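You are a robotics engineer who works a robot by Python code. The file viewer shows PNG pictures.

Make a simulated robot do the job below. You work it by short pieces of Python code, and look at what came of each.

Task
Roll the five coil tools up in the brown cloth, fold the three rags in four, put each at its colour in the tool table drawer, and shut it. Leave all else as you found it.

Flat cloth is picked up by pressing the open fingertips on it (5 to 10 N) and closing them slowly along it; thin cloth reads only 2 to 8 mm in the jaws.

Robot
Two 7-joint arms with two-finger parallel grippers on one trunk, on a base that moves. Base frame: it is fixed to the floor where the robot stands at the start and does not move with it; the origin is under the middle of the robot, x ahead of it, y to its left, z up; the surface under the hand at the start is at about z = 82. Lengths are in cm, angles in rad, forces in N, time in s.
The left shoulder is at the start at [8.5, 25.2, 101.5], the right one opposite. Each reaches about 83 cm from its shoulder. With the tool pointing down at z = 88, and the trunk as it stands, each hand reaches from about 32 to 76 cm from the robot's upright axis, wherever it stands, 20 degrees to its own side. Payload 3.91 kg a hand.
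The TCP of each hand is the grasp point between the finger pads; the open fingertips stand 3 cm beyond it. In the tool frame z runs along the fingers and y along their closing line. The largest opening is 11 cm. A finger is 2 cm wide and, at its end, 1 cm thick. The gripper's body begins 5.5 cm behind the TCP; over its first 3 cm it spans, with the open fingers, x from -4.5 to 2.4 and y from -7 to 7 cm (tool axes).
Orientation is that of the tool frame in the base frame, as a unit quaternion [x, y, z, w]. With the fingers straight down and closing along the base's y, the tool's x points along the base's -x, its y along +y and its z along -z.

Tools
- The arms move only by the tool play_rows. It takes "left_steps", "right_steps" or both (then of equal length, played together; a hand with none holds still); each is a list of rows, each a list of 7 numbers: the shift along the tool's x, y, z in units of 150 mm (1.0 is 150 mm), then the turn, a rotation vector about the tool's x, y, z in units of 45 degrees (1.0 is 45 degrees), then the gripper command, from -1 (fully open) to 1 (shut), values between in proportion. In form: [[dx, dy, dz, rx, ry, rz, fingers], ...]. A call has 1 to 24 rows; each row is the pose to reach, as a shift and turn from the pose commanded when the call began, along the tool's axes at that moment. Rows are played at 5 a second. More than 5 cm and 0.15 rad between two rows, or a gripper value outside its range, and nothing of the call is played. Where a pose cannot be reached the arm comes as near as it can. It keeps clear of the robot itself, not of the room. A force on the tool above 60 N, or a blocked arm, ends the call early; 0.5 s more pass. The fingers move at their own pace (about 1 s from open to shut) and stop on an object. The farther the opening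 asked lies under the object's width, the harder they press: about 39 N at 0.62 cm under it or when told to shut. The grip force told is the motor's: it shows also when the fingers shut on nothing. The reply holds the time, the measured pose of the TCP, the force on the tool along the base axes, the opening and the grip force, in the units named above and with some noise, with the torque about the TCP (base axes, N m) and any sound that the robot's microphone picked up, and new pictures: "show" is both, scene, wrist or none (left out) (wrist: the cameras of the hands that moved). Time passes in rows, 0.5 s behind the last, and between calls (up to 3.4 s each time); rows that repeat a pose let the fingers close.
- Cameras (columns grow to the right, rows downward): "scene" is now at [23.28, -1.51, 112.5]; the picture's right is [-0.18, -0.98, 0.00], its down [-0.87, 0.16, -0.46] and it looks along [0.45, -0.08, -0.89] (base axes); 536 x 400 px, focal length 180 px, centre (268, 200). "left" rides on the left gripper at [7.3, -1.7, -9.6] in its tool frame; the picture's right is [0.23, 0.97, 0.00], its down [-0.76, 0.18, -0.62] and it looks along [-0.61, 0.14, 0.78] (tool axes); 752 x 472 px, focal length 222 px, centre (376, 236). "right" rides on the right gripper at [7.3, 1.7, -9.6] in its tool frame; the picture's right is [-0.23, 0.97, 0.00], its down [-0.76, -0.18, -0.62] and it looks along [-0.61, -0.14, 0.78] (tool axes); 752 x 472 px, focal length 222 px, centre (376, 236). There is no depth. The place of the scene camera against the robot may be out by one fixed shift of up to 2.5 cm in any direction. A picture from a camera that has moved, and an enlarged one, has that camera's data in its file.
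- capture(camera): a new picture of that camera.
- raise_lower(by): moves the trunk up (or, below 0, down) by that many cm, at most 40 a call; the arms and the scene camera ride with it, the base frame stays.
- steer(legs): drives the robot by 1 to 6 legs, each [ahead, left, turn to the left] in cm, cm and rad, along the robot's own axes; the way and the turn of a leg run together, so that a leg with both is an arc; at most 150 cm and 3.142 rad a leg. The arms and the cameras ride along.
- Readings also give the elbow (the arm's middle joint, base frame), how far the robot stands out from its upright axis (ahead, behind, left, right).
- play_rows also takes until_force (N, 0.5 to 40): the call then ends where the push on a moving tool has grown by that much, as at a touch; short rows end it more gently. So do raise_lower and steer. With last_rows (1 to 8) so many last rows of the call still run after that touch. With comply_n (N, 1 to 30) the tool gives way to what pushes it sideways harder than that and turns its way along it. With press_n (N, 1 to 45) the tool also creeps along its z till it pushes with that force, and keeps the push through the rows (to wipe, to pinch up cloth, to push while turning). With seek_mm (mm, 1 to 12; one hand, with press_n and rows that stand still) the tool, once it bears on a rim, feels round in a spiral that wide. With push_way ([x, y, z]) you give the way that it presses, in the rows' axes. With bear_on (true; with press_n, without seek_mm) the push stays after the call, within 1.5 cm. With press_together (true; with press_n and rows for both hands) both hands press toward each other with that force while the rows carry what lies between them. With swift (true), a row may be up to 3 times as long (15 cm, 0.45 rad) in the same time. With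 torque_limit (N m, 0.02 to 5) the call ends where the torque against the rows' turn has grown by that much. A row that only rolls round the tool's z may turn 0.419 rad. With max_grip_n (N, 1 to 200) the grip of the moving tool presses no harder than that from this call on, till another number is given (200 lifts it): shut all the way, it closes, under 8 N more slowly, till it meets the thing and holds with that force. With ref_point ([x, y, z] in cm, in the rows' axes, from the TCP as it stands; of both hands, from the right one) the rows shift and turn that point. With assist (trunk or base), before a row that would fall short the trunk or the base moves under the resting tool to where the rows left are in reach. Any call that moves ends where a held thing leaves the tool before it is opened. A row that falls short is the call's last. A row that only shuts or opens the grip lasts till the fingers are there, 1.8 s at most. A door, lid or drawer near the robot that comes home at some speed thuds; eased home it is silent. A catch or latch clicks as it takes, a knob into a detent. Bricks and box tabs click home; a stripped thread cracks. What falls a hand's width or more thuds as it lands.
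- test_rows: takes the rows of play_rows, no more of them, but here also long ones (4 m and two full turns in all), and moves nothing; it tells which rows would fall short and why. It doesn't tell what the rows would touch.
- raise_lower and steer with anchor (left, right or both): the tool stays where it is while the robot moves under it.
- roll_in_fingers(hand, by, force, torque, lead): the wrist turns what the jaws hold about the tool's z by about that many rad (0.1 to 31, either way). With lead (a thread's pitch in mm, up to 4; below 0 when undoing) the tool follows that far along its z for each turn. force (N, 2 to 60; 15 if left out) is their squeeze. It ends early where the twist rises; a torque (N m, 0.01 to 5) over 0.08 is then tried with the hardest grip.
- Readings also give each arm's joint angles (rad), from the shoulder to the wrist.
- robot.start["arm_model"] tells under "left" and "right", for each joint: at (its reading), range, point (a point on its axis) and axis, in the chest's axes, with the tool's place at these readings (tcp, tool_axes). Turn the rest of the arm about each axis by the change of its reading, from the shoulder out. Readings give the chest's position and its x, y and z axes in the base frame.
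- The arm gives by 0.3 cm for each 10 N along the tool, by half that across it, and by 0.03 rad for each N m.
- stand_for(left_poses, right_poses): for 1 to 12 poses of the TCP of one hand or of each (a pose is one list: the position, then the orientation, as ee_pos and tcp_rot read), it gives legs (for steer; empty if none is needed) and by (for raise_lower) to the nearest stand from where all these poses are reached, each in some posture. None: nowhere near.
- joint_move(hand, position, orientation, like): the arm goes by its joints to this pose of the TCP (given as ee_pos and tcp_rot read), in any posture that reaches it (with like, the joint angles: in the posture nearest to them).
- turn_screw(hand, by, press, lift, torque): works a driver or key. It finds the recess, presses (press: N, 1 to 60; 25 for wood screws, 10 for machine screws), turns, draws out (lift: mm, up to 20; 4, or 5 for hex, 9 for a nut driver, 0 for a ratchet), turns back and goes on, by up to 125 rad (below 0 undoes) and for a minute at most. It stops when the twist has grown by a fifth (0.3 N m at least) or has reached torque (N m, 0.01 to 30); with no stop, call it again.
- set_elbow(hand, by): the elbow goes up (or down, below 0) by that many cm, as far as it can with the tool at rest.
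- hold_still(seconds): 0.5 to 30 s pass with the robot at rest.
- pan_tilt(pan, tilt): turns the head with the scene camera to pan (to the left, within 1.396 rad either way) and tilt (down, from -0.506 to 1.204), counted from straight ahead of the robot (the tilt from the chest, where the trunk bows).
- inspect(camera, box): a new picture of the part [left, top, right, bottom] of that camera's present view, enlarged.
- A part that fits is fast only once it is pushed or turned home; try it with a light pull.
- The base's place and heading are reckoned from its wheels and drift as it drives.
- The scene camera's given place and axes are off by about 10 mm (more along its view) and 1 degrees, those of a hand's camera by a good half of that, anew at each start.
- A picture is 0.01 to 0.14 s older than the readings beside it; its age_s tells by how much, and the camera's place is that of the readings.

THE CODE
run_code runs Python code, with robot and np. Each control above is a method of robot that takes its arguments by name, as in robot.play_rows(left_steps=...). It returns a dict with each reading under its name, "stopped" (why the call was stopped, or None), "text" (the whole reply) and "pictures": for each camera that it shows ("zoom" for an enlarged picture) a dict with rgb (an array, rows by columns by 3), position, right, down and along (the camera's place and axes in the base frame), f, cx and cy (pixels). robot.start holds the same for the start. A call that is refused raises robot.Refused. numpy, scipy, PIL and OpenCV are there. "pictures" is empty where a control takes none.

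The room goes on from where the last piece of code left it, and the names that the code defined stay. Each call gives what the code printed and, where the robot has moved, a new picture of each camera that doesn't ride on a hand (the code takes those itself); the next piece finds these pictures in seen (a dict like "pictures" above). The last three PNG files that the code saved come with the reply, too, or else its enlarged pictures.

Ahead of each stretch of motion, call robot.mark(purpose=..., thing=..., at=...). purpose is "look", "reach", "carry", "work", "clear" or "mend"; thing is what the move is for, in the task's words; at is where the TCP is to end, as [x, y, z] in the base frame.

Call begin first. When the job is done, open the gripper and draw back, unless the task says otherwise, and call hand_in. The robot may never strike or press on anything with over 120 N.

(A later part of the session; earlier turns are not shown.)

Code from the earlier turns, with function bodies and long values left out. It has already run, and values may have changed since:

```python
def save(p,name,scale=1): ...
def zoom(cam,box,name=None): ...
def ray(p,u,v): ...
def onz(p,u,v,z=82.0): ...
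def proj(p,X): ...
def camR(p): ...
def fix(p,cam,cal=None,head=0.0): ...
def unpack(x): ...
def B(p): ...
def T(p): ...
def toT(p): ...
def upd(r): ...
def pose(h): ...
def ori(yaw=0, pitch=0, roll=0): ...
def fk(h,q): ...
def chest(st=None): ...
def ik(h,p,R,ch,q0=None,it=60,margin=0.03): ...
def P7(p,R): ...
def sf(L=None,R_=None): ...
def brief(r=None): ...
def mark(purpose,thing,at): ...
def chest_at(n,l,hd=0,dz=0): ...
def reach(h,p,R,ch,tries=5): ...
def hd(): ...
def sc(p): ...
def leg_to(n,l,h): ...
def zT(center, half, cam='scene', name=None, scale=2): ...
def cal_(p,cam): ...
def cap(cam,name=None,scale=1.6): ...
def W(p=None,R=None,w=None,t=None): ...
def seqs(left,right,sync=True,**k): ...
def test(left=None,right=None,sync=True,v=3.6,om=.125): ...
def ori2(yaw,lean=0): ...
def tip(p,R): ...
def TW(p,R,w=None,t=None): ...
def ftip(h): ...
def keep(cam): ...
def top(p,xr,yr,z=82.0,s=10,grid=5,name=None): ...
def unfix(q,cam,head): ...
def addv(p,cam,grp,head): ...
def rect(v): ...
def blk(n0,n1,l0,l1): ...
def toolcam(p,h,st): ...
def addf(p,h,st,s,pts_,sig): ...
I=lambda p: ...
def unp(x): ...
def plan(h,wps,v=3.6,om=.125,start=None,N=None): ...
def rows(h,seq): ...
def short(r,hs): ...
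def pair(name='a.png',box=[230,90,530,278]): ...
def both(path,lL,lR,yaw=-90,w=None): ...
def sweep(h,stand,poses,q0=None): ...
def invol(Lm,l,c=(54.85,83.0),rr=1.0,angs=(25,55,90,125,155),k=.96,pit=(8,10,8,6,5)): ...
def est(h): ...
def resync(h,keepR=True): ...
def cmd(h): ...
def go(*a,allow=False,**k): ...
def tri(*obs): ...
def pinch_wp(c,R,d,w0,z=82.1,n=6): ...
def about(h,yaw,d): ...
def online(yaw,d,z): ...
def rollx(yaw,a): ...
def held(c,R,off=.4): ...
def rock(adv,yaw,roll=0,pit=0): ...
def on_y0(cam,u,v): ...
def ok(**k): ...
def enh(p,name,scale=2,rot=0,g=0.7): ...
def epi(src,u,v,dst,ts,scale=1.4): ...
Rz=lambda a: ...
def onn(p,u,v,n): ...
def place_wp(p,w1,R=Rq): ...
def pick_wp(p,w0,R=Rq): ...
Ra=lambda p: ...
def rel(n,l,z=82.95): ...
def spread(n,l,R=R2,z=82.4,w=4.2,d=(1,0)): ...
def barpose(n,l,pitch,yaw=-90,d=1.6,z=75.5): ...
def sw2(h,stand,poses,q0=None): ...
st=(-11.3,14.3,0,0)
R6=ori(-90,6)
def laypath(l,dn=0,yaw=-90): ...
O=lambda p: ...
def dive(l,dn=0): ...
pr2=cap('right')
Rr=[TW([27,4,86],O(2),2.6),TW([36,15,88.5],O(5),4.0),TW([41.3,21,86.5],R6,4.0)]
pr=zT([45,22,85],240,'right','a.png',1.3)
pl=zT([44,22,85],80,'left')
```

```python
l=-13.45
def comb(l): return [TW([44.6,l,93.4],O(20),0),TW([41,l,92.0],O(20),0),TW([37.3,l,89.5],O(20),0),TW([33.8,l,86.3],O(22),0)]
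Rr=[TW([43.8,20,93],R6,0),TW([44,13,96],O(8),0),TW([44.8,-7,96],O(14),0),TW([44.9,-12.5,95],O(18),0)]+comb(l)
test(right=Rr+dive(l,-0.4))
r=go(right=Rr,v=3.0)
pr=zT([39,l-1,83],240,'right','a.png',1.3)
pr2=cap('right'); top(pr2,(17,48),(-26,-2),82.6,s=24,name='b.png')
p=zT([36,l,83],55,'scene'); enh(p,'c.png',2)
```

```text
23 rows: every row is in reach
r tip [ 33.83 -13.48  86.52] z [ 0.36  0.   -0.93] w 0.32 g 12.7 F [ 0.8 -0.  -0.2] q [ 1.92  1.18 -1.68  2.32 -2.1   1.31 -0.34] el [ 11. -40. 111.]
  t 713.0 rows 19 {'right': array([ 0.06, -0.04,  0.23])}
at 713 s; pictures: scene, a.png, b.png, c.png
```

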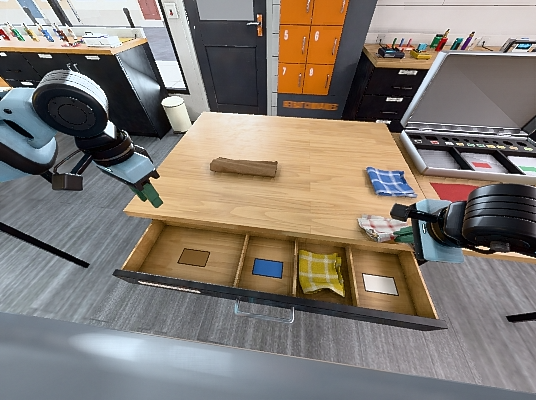

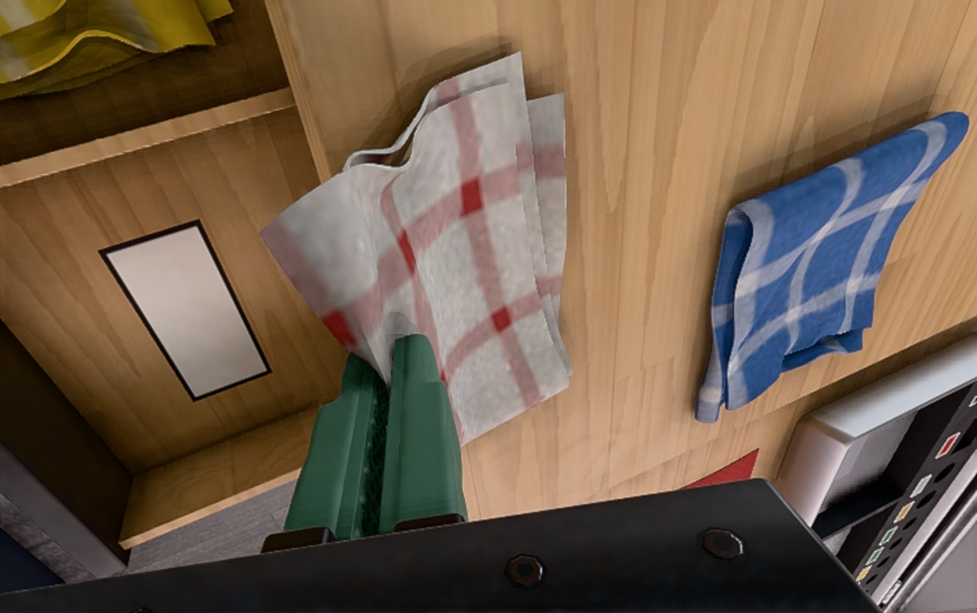

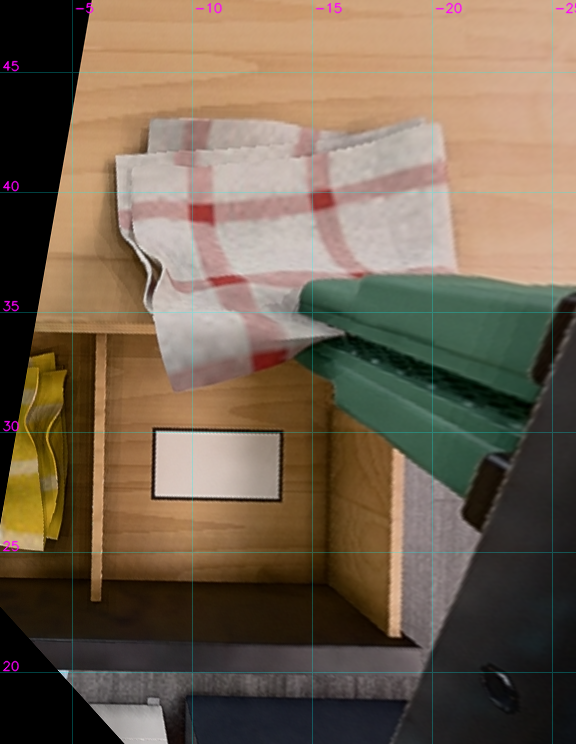

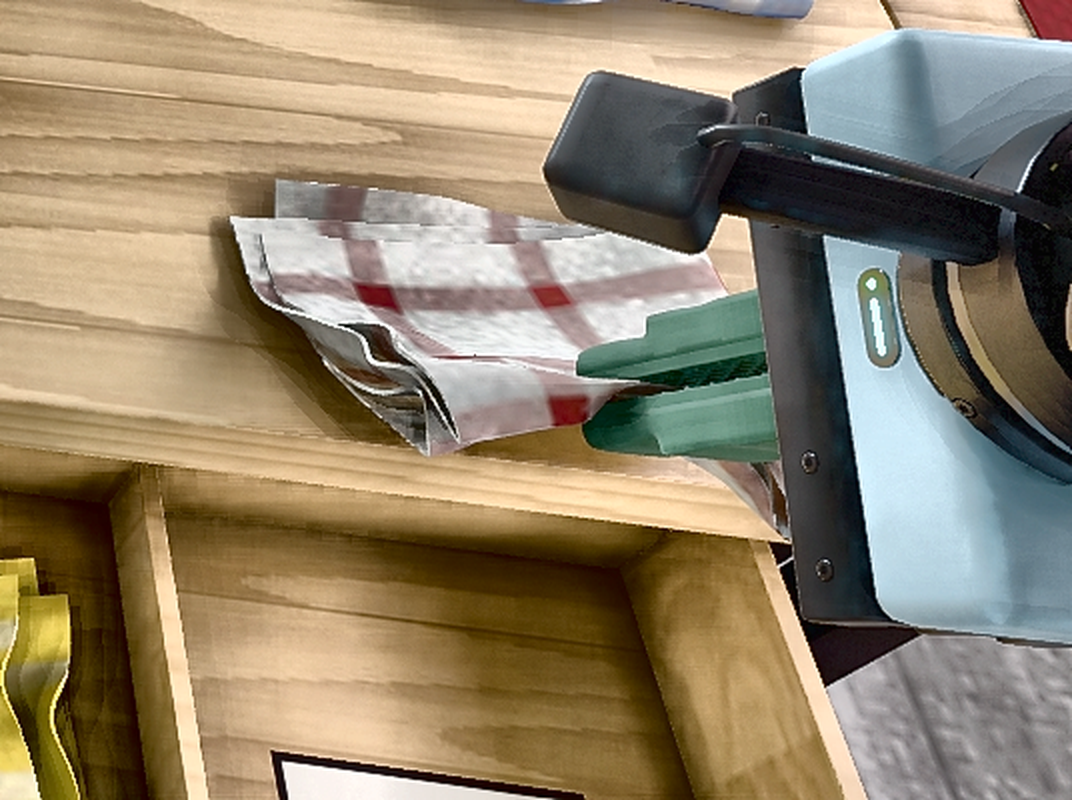

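```python
print(np.round(onz(pr,135/1.3,475/1.3,71.9),1),np.round(onz(pr,150/1.3,158/1.3,71.9),1),np.round(onz(pr,104/1.3,252/1.3,71.9),1),np.round(onz(pr,271/1.3,372/1.3,71.9),1))
r=go(right=dive(-13.6,-0.4),v=2.2)
pr=zT([28,-13.6,73],260,'right','a.png',1.3)
pr2=cap('right'); top(pr2,(17,39),(-24,-3),72.5,s=30,name='b.png')
```

```text
[ 18.7 -21.5  71.9] [28.6 -6.6 71.9] [24.6 -9.5 71.9] [ 29.1 -18.4  71.9]
r tip [ 24.34 -13.48  73.68] z [ 0.04  0.   -1.  ] w 0.32 g 13.1 F [0.1 0.5 0. ] q [ 1.7   1.13 -1.84  2.25 -2.11  1.22 -0.32] el [ 11. -40. 107.]
  t 715.3 rows 9 {'right': array([0.07, 0.12, 0.08])}
at 715 s; pictures: scene, a.png, b.png
```

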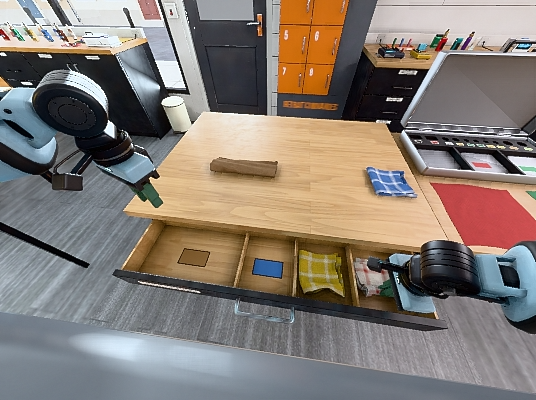

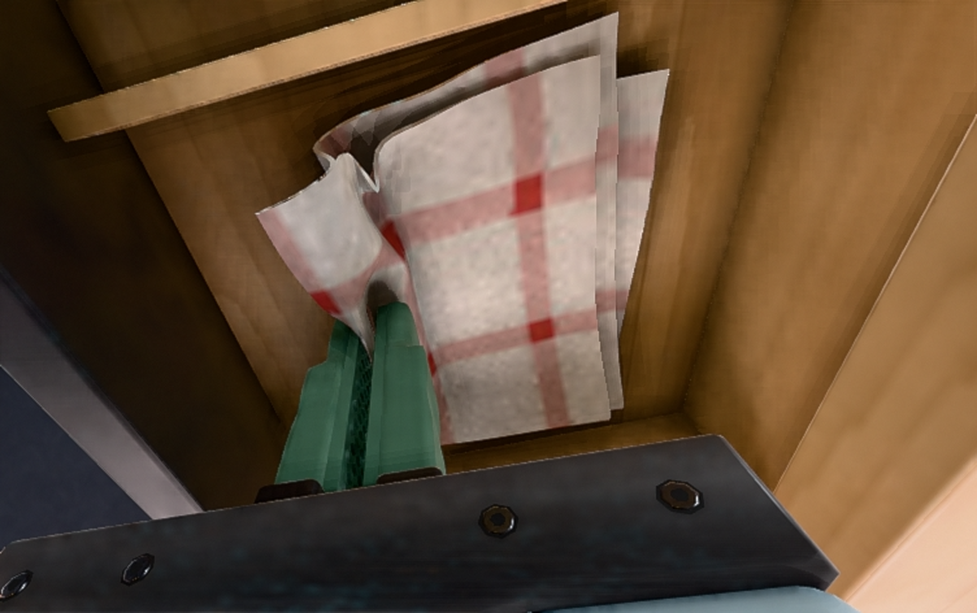

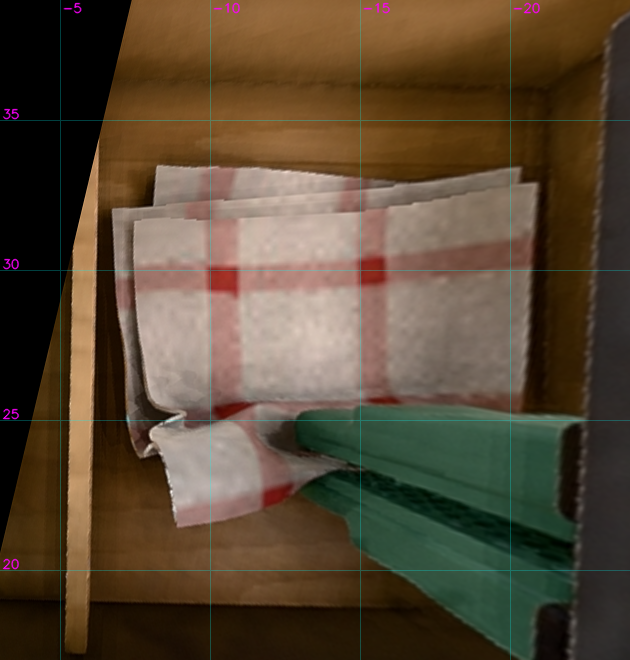

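```python
l=-13.55
mark('clear','white rag',[24,l,83])
Rr=[TW([24.3,l,72.9],O(1),0,t=2),TW([23.0,l,72.9],O(0),3.0,t=4),TW([23.0,l,76.5],O(0),3.0,t=3),TW([24.0,l,80],O(0),2.0,t=2)]
r=go(right=Rr,v=2.2)
pr=zT([28,l,73],200,'right','a.png',1.3)
pr2=cap('right'); top(pr2,(17,39),(-24,-3),72.8,s=30,name='b.png')
ps=zT([27,l,73],50,'scene','c.png',2)
```

```text
r tip [ 24.16 -13.6   80.17] z [-0. -0. -1.] w 2.02 g 0.1 F [ 0.   0.8 -0.6] q [ 1.85  1.17 -1.77  2.32 -1.89  1.35 -0.37] el [ 11. -40. 110.]
  t 717.8 rows 11 {'right': array([ 0.17, -0.05,  0.17])}
at 718 s; pictures: scene, a.png, b.png, c.png
```

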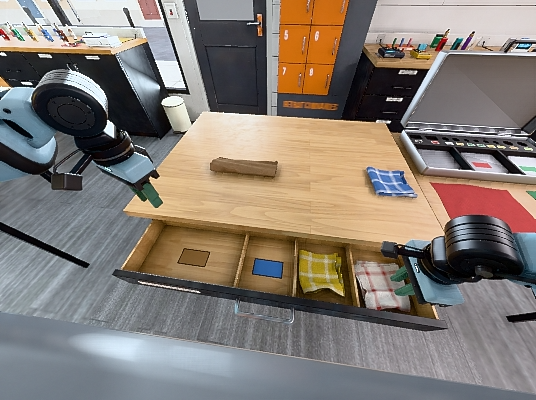

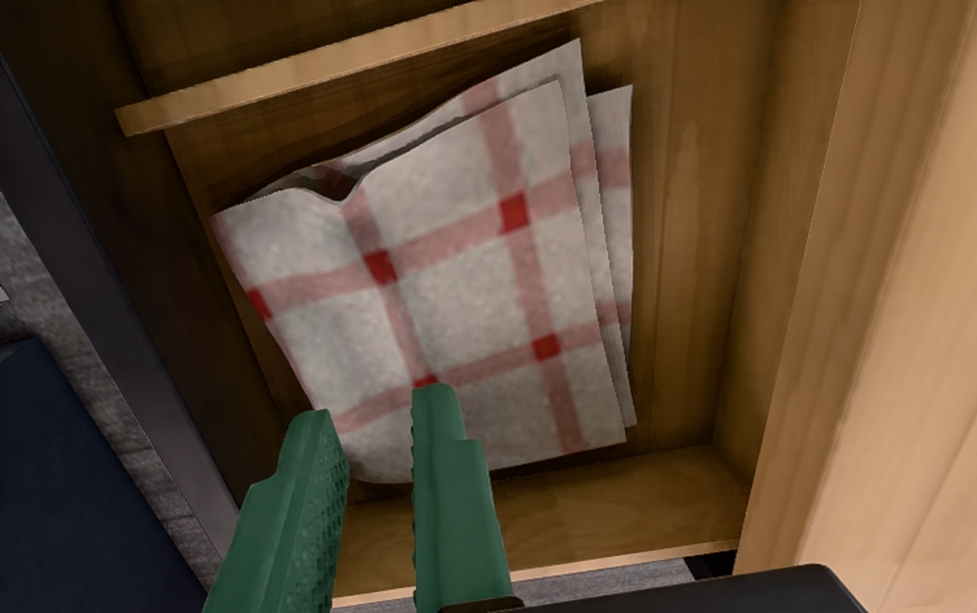

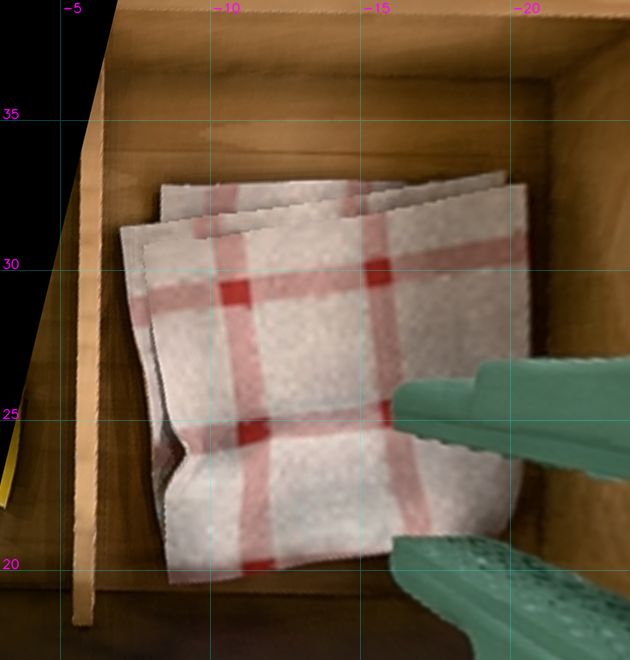

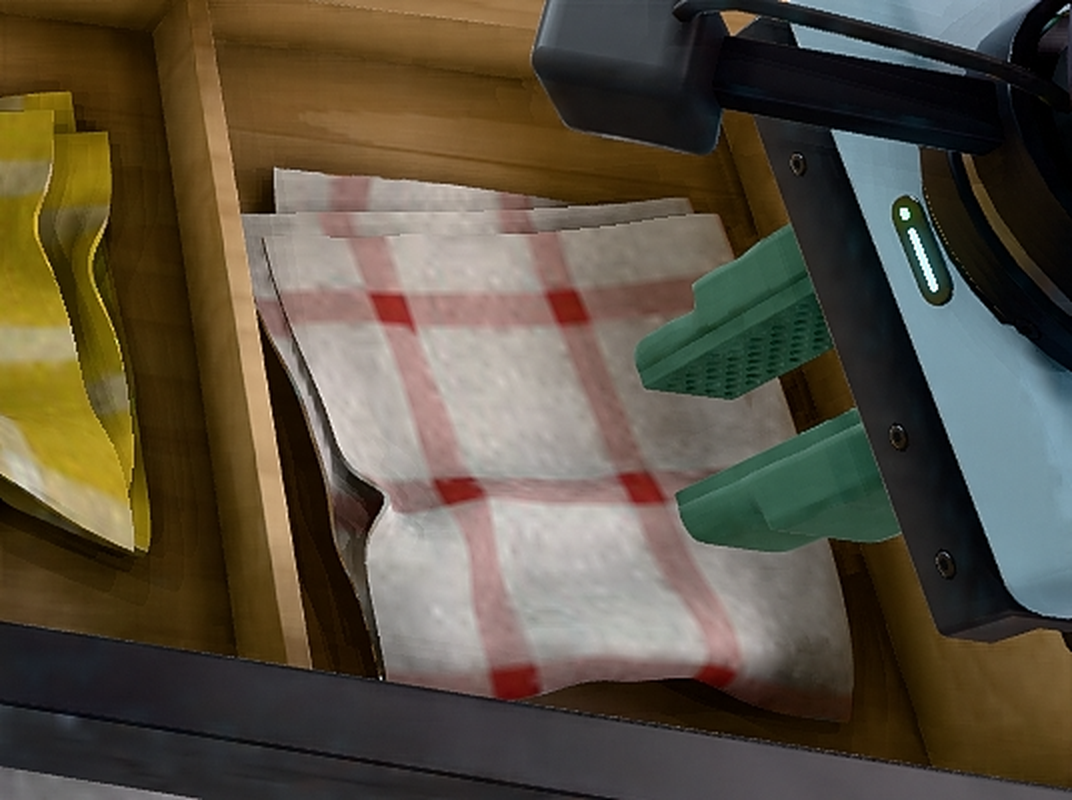

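```python
print(sw2('right',st,[([40,-18,88],R6),([53.5,-20.7,86.5],R6),([53.5,-20.7,82.3],R6),([55.6,-20.7,82.3],R6),([55.6,-20.7,82.3],O(8))]))
mark('reach','blue rag',[53,-20.7,89.5])
Rr=[TW([27,-14.5,86],O(2),2.6),TW([44,-19,88.5],O(7),4.2),TW([53.2,-20.7,86.8],O(8),4.2)]
test(right=Rr)
r=go(right=Rr)
pr=cap('right','a.png',1.3)
top(pr,(47,69),(-33,-9),82.6,s=30,name='b.png')
ps=zT([56,-20,83],40,'scene','c.png',2)
```

```text
0.0(q4 1.85 q6 1.41 q7 -0.75 el112) 0.0(q4 1.14 q6 1.37 q7 -1.14 el111) 0.0(q4 1.10 q6 1.30 q7 -1.15 el109) 0.0(q4 0.95 q6 1.30 q7 -1.23 el109) 0.0(q4 1.00 q6 1.26 q7 -1.20 el109)
10 rows: every row is in reach
r tip [ 53.2  -20.72  86.93] z [ 0.13  0.   -0.99] w 4.14 g 0.1 F [-0.8  0.6  0.6] q [ 1.96  0.76 -1.6   1.21 -1.65  1.36 -1.1 ] el [ 22. -32. 112.]
  t 720.3 rows 10 {'right': array([ 0.03, -0.02,  0.14])}
at 720 s; pictures: scene, a.png, b.png, c.png
```

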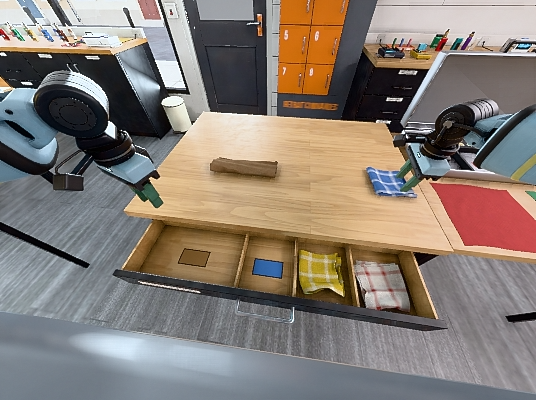

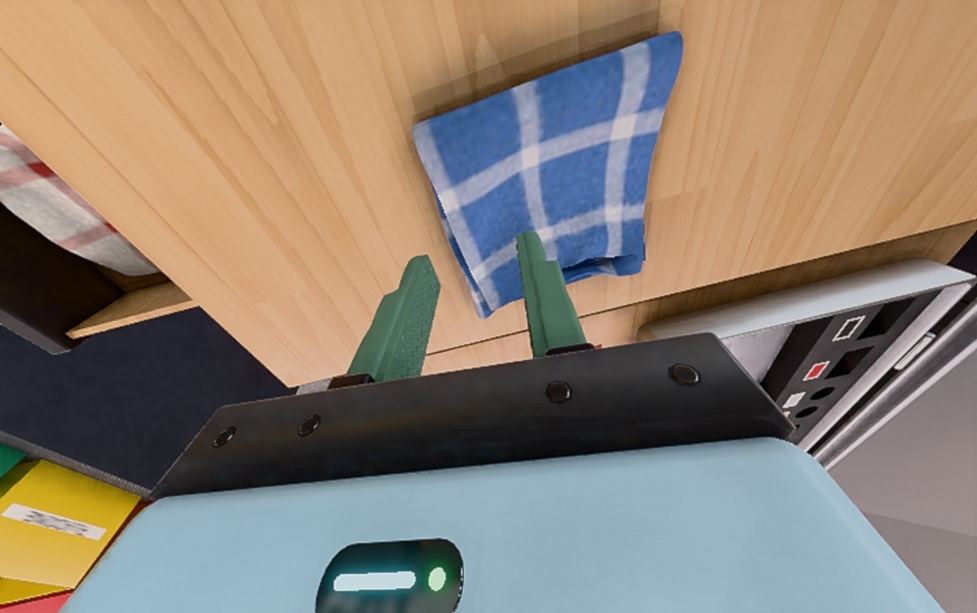

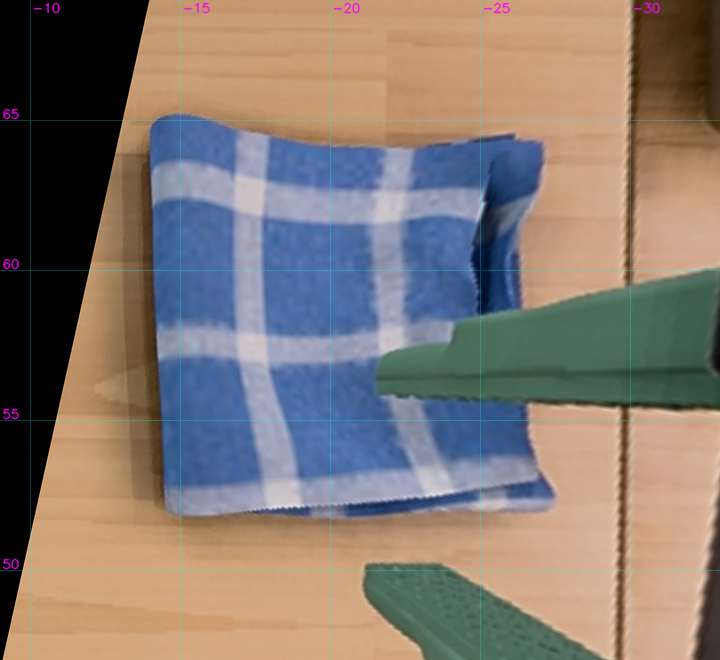

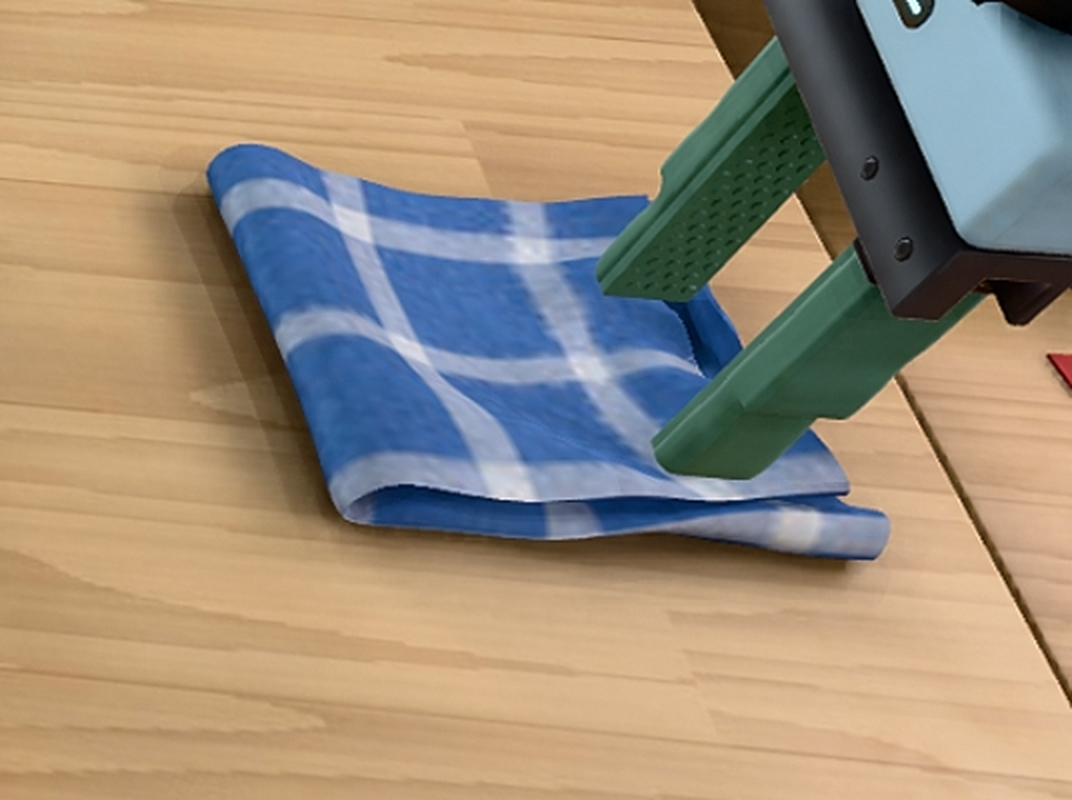

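```python
r=go(right=[TW([53.55,-20.4,83.2],R6,4.3,t=3)],quiet=True)
r=go(right=pinch_wp([53.55,-20.4],R6,(1,0),4.3,z=82.4),press_n=7)
mark('carry','blue rag',[25,18.3,76.5])
r=go(right=[TW([55,-20.2,87],R6,0,t=4)])
pr=zT([57,-20,85],240,'right','a.png',1.3)
p=zT([56,-20,85],40,'scene','b.png',2)
```

```text
r tip [ 55.75 -20.62  82.38] z [ 0.1 -0.  -1. ] w 0.46 g 26.4 F [-0.6 -0.9  6. ] q [ 1.89  0.62 -1.6   0.93 -1.64  1.32 -1.23] el [ 24. -27. 109.]
  t 723.7 rows 11 {'right': array([ 0.21, -0.22, -0.01])}
r tip [ 54.85 -20.25  86.78] z [ 0.1  -0.   -0.99] w 0.45 g 25.4 F [-0.2  0.4  0.2] q [ 1.96  0.68 -1.58  1.07 -1.64  1.39 -1.16] el [ 23. -29. 112.]
  t 724.9 rows 4 {'right': array([-0.14, -0.04, -0.22])}
at 725 s; pictures: scene, a.png, b.png
```

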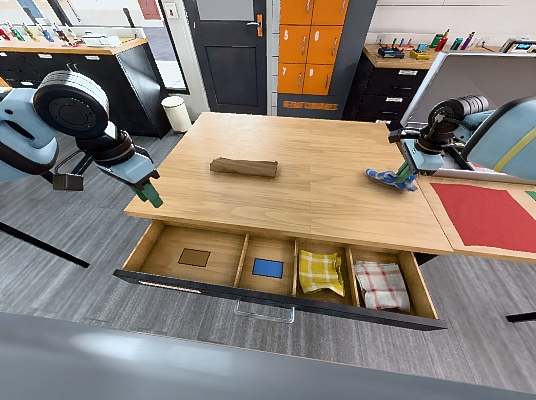

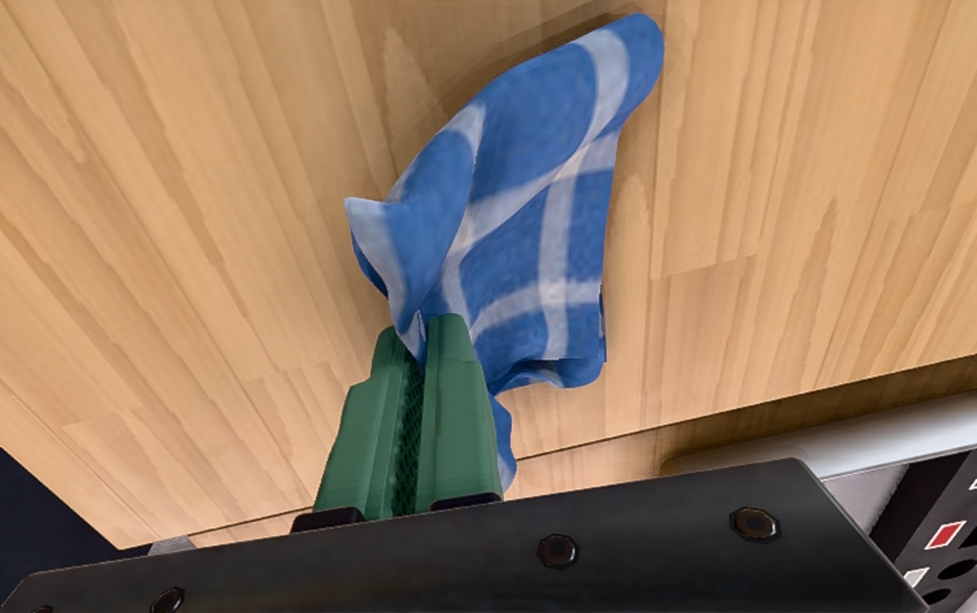

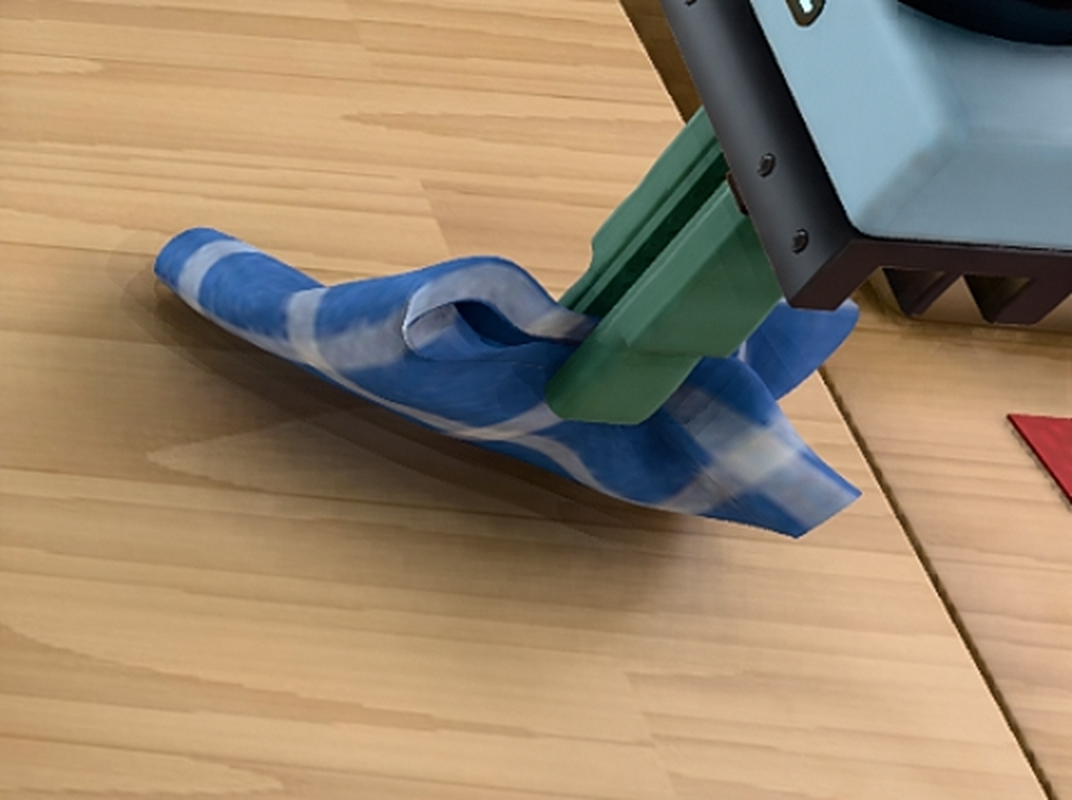

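```python
l=18.1
Rr=[TW([54,-19,93],R6,0),TW([51,-12,96],O(8),0),TW([46,11,96],O(14),0),TW([45,17,95],O(18),0)]+comb(l)
test(right=Rr+dive(l,0.4))
r=go(right=Rr,v=3.0)
pr=zT([39,l-1,83],240,'right','a.png',1.3)
pr2=cap('right'); top(pr2,(17,48),(6,30),82.6,s=24,name='b.png')
pl=zT([37,l,84],100,'left'); enh(pl,'c.png',1.3)
```

```text
25 rows: every row is in reach
r tip [34.01 18.06 85.94] z [ 0.37  0.   -0.93] w 0.44 g 25.6 F [ 0.4 -0.6 -0.1] q [ 1.99  0.14 -1.74  1.89 -2.05  1.5   0.24] el [ 29. -12. 111.]
  t 729.3 rows 20 {'right': array([ 0.21, -0.05, -0.36])}
at 729 s; pictures: scene, a.png, b.png, c.png
```

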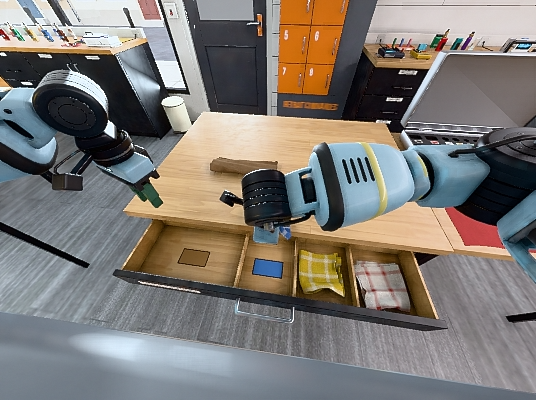

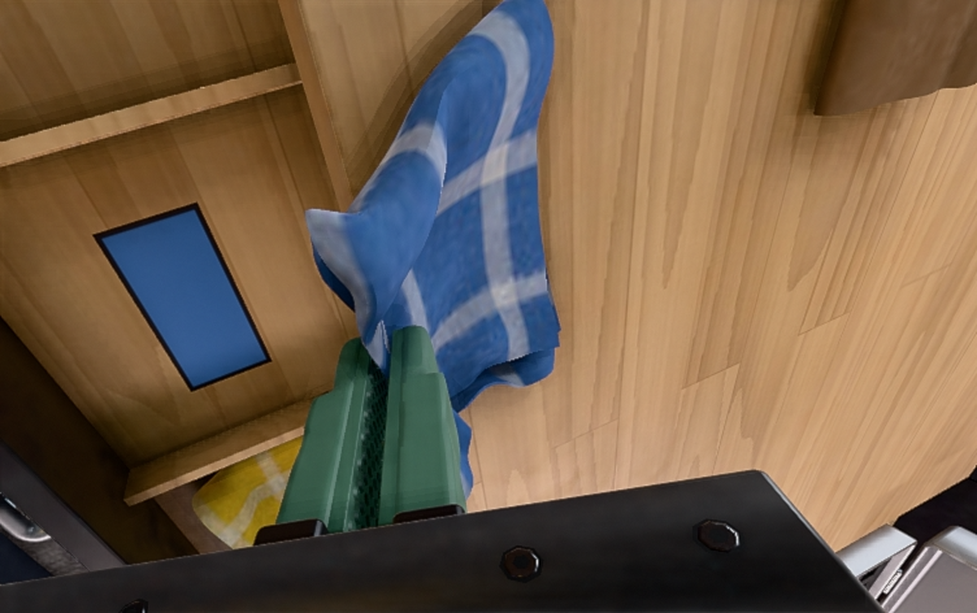

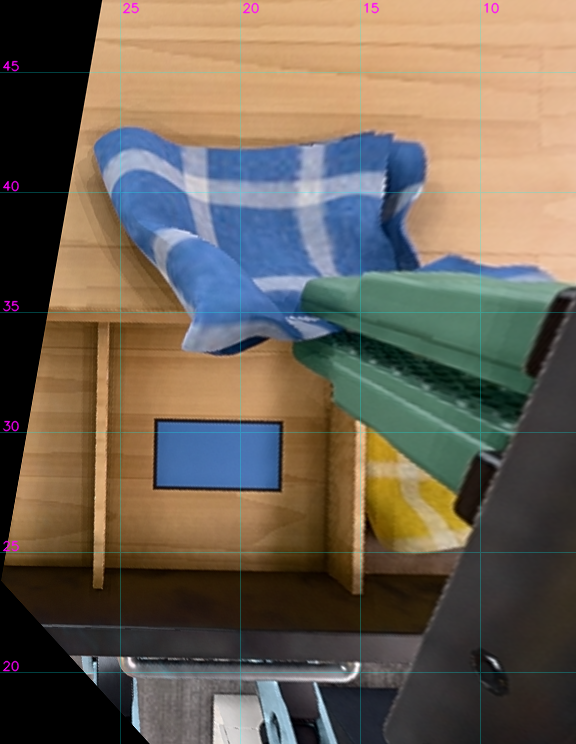

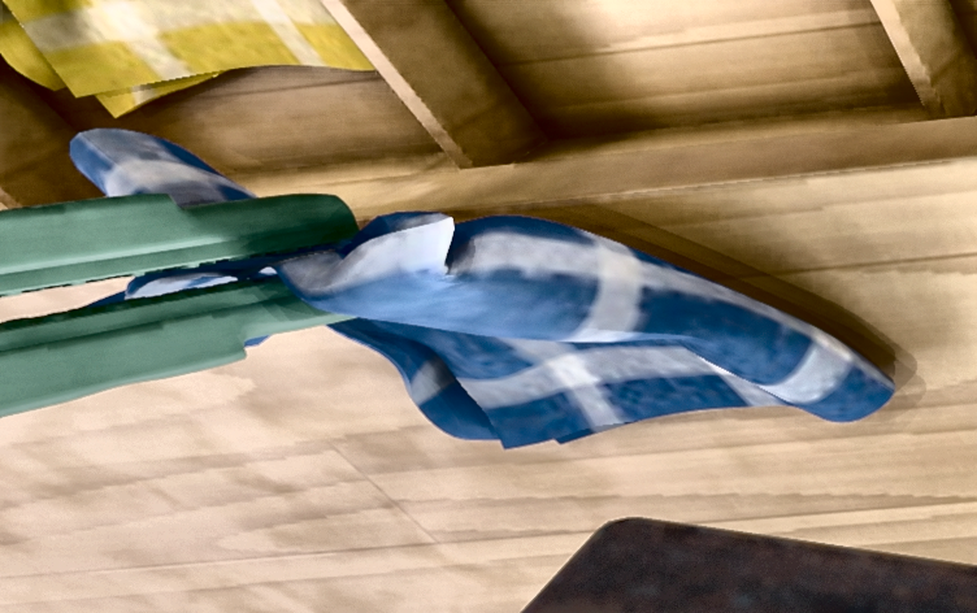

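```python
l=17.4
r=go(right=dive(l,0.6),v=2.2)
pr=zT([29,l,73],260,'right','a.png',1.3)
pr2=cap('right'); top(pr2,(17,39),(8,29),72.5,s=30,name='b.png')
pl=zT([28,l,74],110,'left'); enh(pl,'c.png',1.3)
```

```text
r tip [25.38 17.29 73.66] z [ 0.06  0.   -1.  ] w 0.44 g 24.8 F [0.  0.2 0.6] q [ 1.76  0.14 -1.85  1.82 -1.98  1.36  0.21] el [ 27. -13. 103.]
  t 731.4 rows 9 {'right': array([ 0.06, -0.11,  0.06])}
at 732 s; pictures: scene, a.png, b.png, c.png
```

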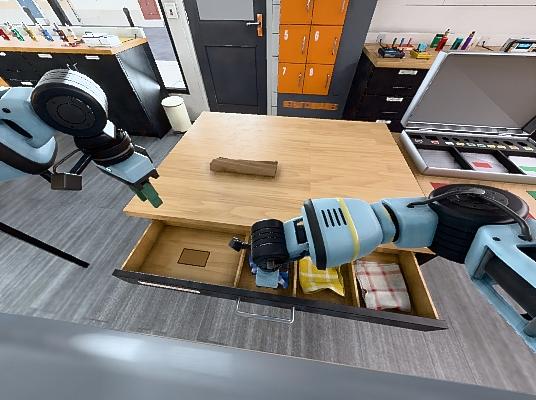

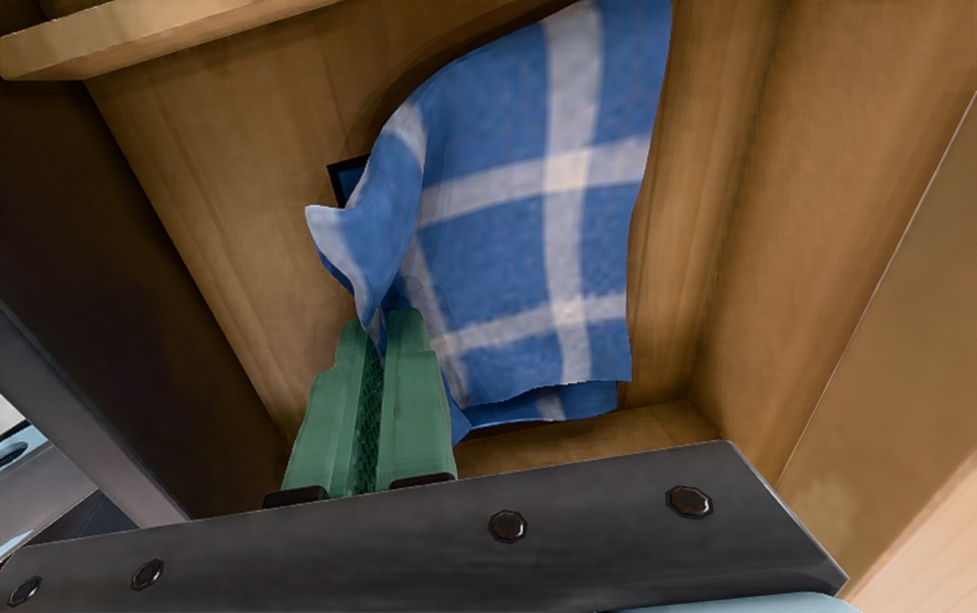

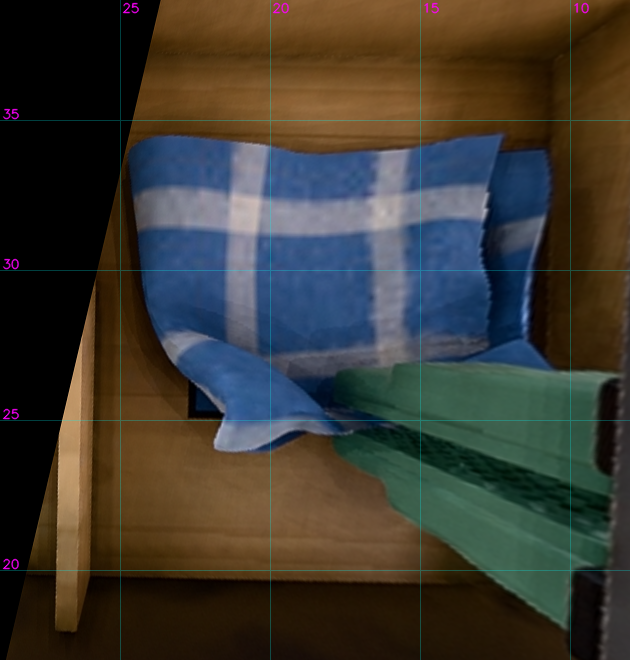

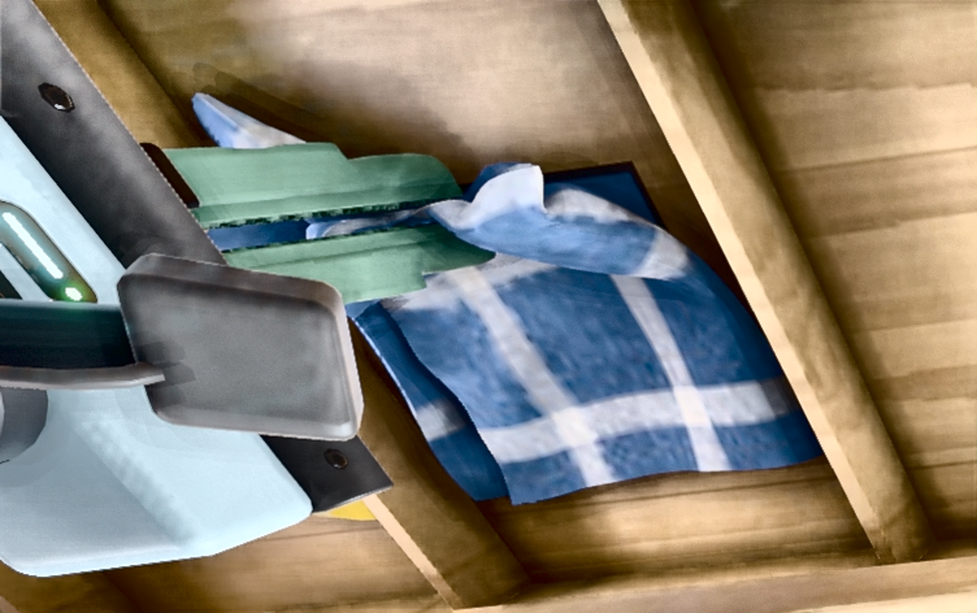

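```python
l=18.0
mark('clear','blue rag',[25,l,83])
Rr=[TW([25.3,l,72.9],O(2),0,t=2),TW([23.95,l,72.9],O(0),3.1,t=4),TW([23.95,l,76.5],O(0),3.1,t=3),TW([25.0,l,80],O(0),2.0,t=2)]
r=go(right=Rr,v=2.2)
pr=zT([28,l,73],200,'right','a.png',1.3)
pr2=cap('right'); top(pr2,(17,39),(8,29),72.8,s=30,name='b.png')
pl=zT([27,l,74],100,'left'); enh(pl,'c.png',1.3)
```

```text
r tip [24.95 18.14 79.9 ] z [ 0.  0. -1.] w 1.99 g 0.0 F [ 0.9 -0.3  0. ] q [ 1.84  0.14 -1.73  1.87 -1.82  1.45  0.19] el [ 28. -12. 107.]
  t 734.1 rows 11 {'right': array([-0.05,  0.14, -0.1 ])}
at 734 s; pictures: scene, a.png, b.png, c.png
```

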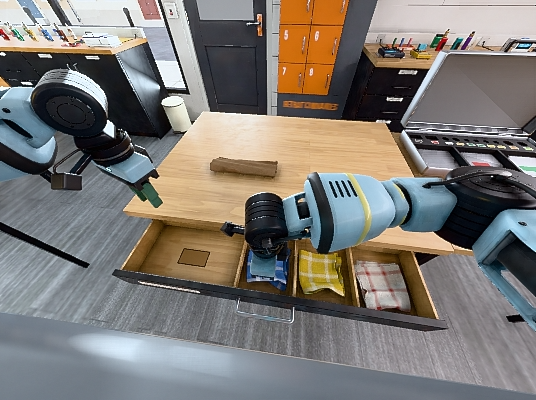

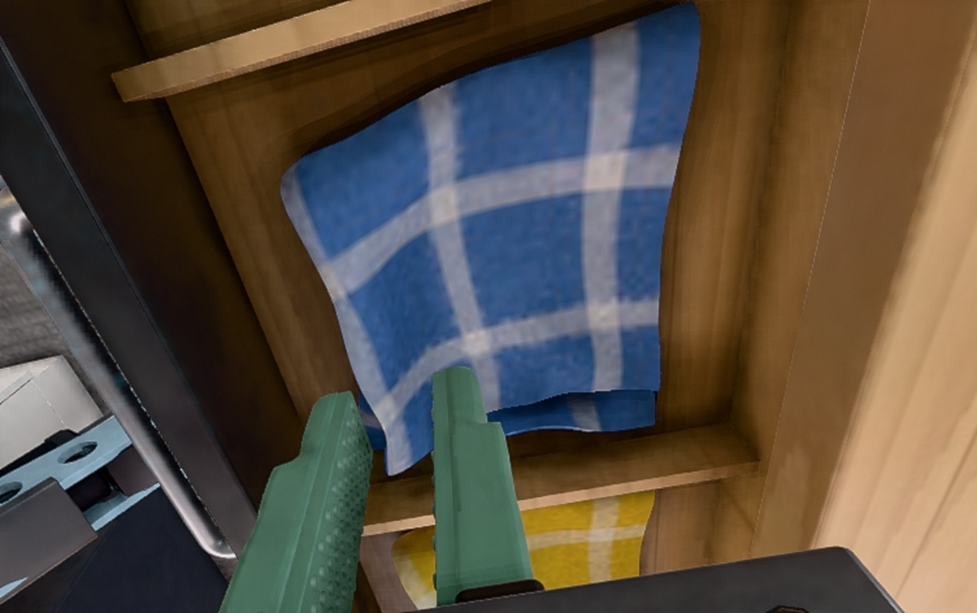

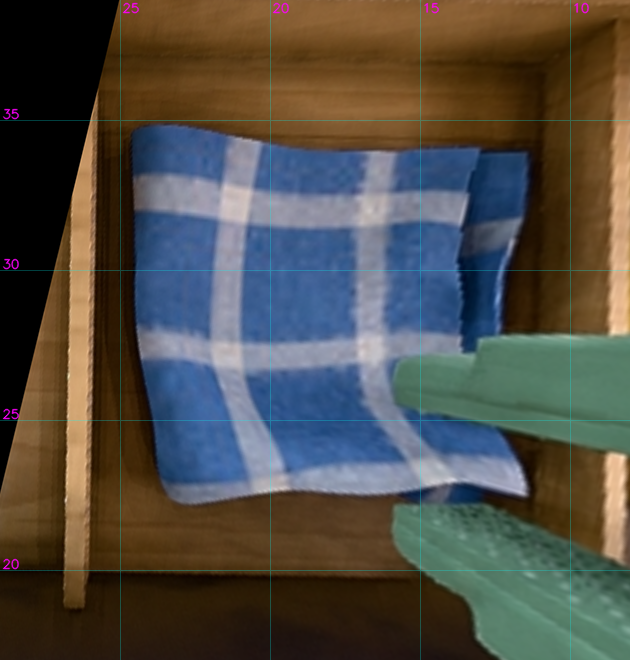

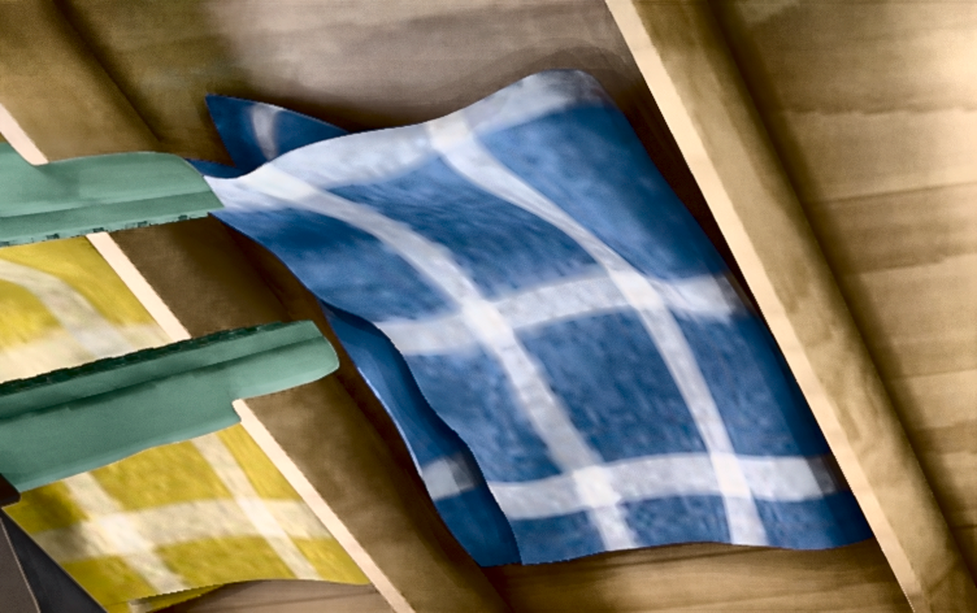

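```python
print(tri((pr,388/1.3,475/1.3),(pl,190/1.3,162/1.3)))
print(tri((pr,343/1.3,292/1.3),(pl,438/1.3,122/1.3)),tri((pr,385/1.3,410/1.3),(pl,262/1.3,178/1.3)))
print(tri((pr,473/1.3,342/1.3),(pl,480/1.3,315/1.3)),tri((pr,443/1.3,200/1.3),(pl,640/1.3,285/1.3)),tri((pr,600/1.3,313/1.3),(pl,595/1.3,485/1.3)))
ps=zT([27,10,73],60,'scene','a.png',2)
```

```text
(array([22.85, 12.24, 73.52]), np.float64(0.250950469904511))
(array([23.25, 19.89, 74.02]), np.float64(0.15232201114150912)) (array([23.74, 16.15, 75.57]), np.float64(0.11150901155307538))
(array([27.23, 16.87, 73.14]), np.float64(0.010738296282975242)) (array([27.14, 21.61, 72.94]), np.float64(0.023926583280146848)) (array([31.89, 16.84, 73.08]), np.float64(0.06709414723868153))
at 734 s; pictures: a.png
```

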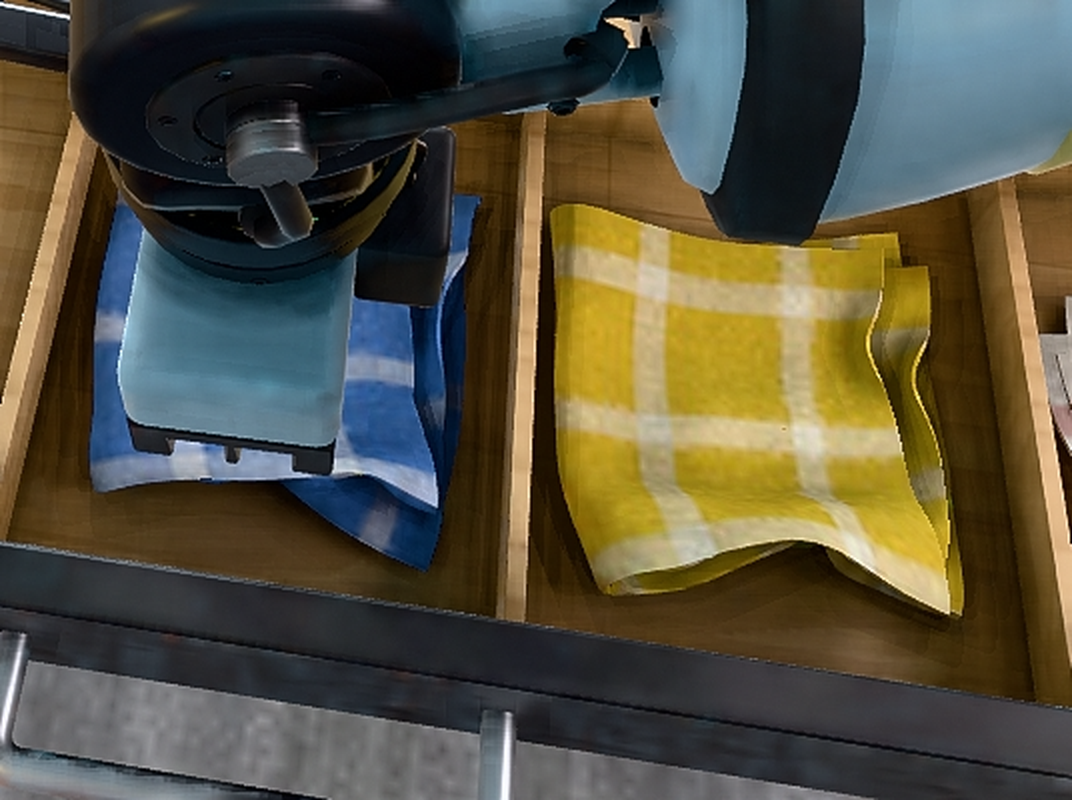

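```python
mark('work','blue rag',[26.7,16.8,75.6])
r=go(right=[TW([26.8,16.8,77.5],O(-2),0.4,t=3),TW([26.8,16.8,73.3],O(-2),0.4,t=3)],quiet=True)
r=go(right=spread(26.8,16.8,R=O(-2),z=72.6,w=4.5,d=(-1,0)),press_n=3)
pr=zT([26,17,73],240,'right','a.png',1.3)
pl=zT([26,17,74],100,'left'); enh(pl,'c.png',1.3)
```

```text
r tip [24.98 16.95 72.55] z [-0.04  0.   -1.  ] w 4.48 g 0.6 F [1.1 0.  3.4] q [ 1.73  0.15 -1.83  1.76 -1.91  1.34  0.12] el [ 27. -13. 103.]
  t 738.2 rows 10 {'right': array([ 0.23,  0.15, -0.1 ])}
at 738 s; pictures: scene, a.png, c.png
```

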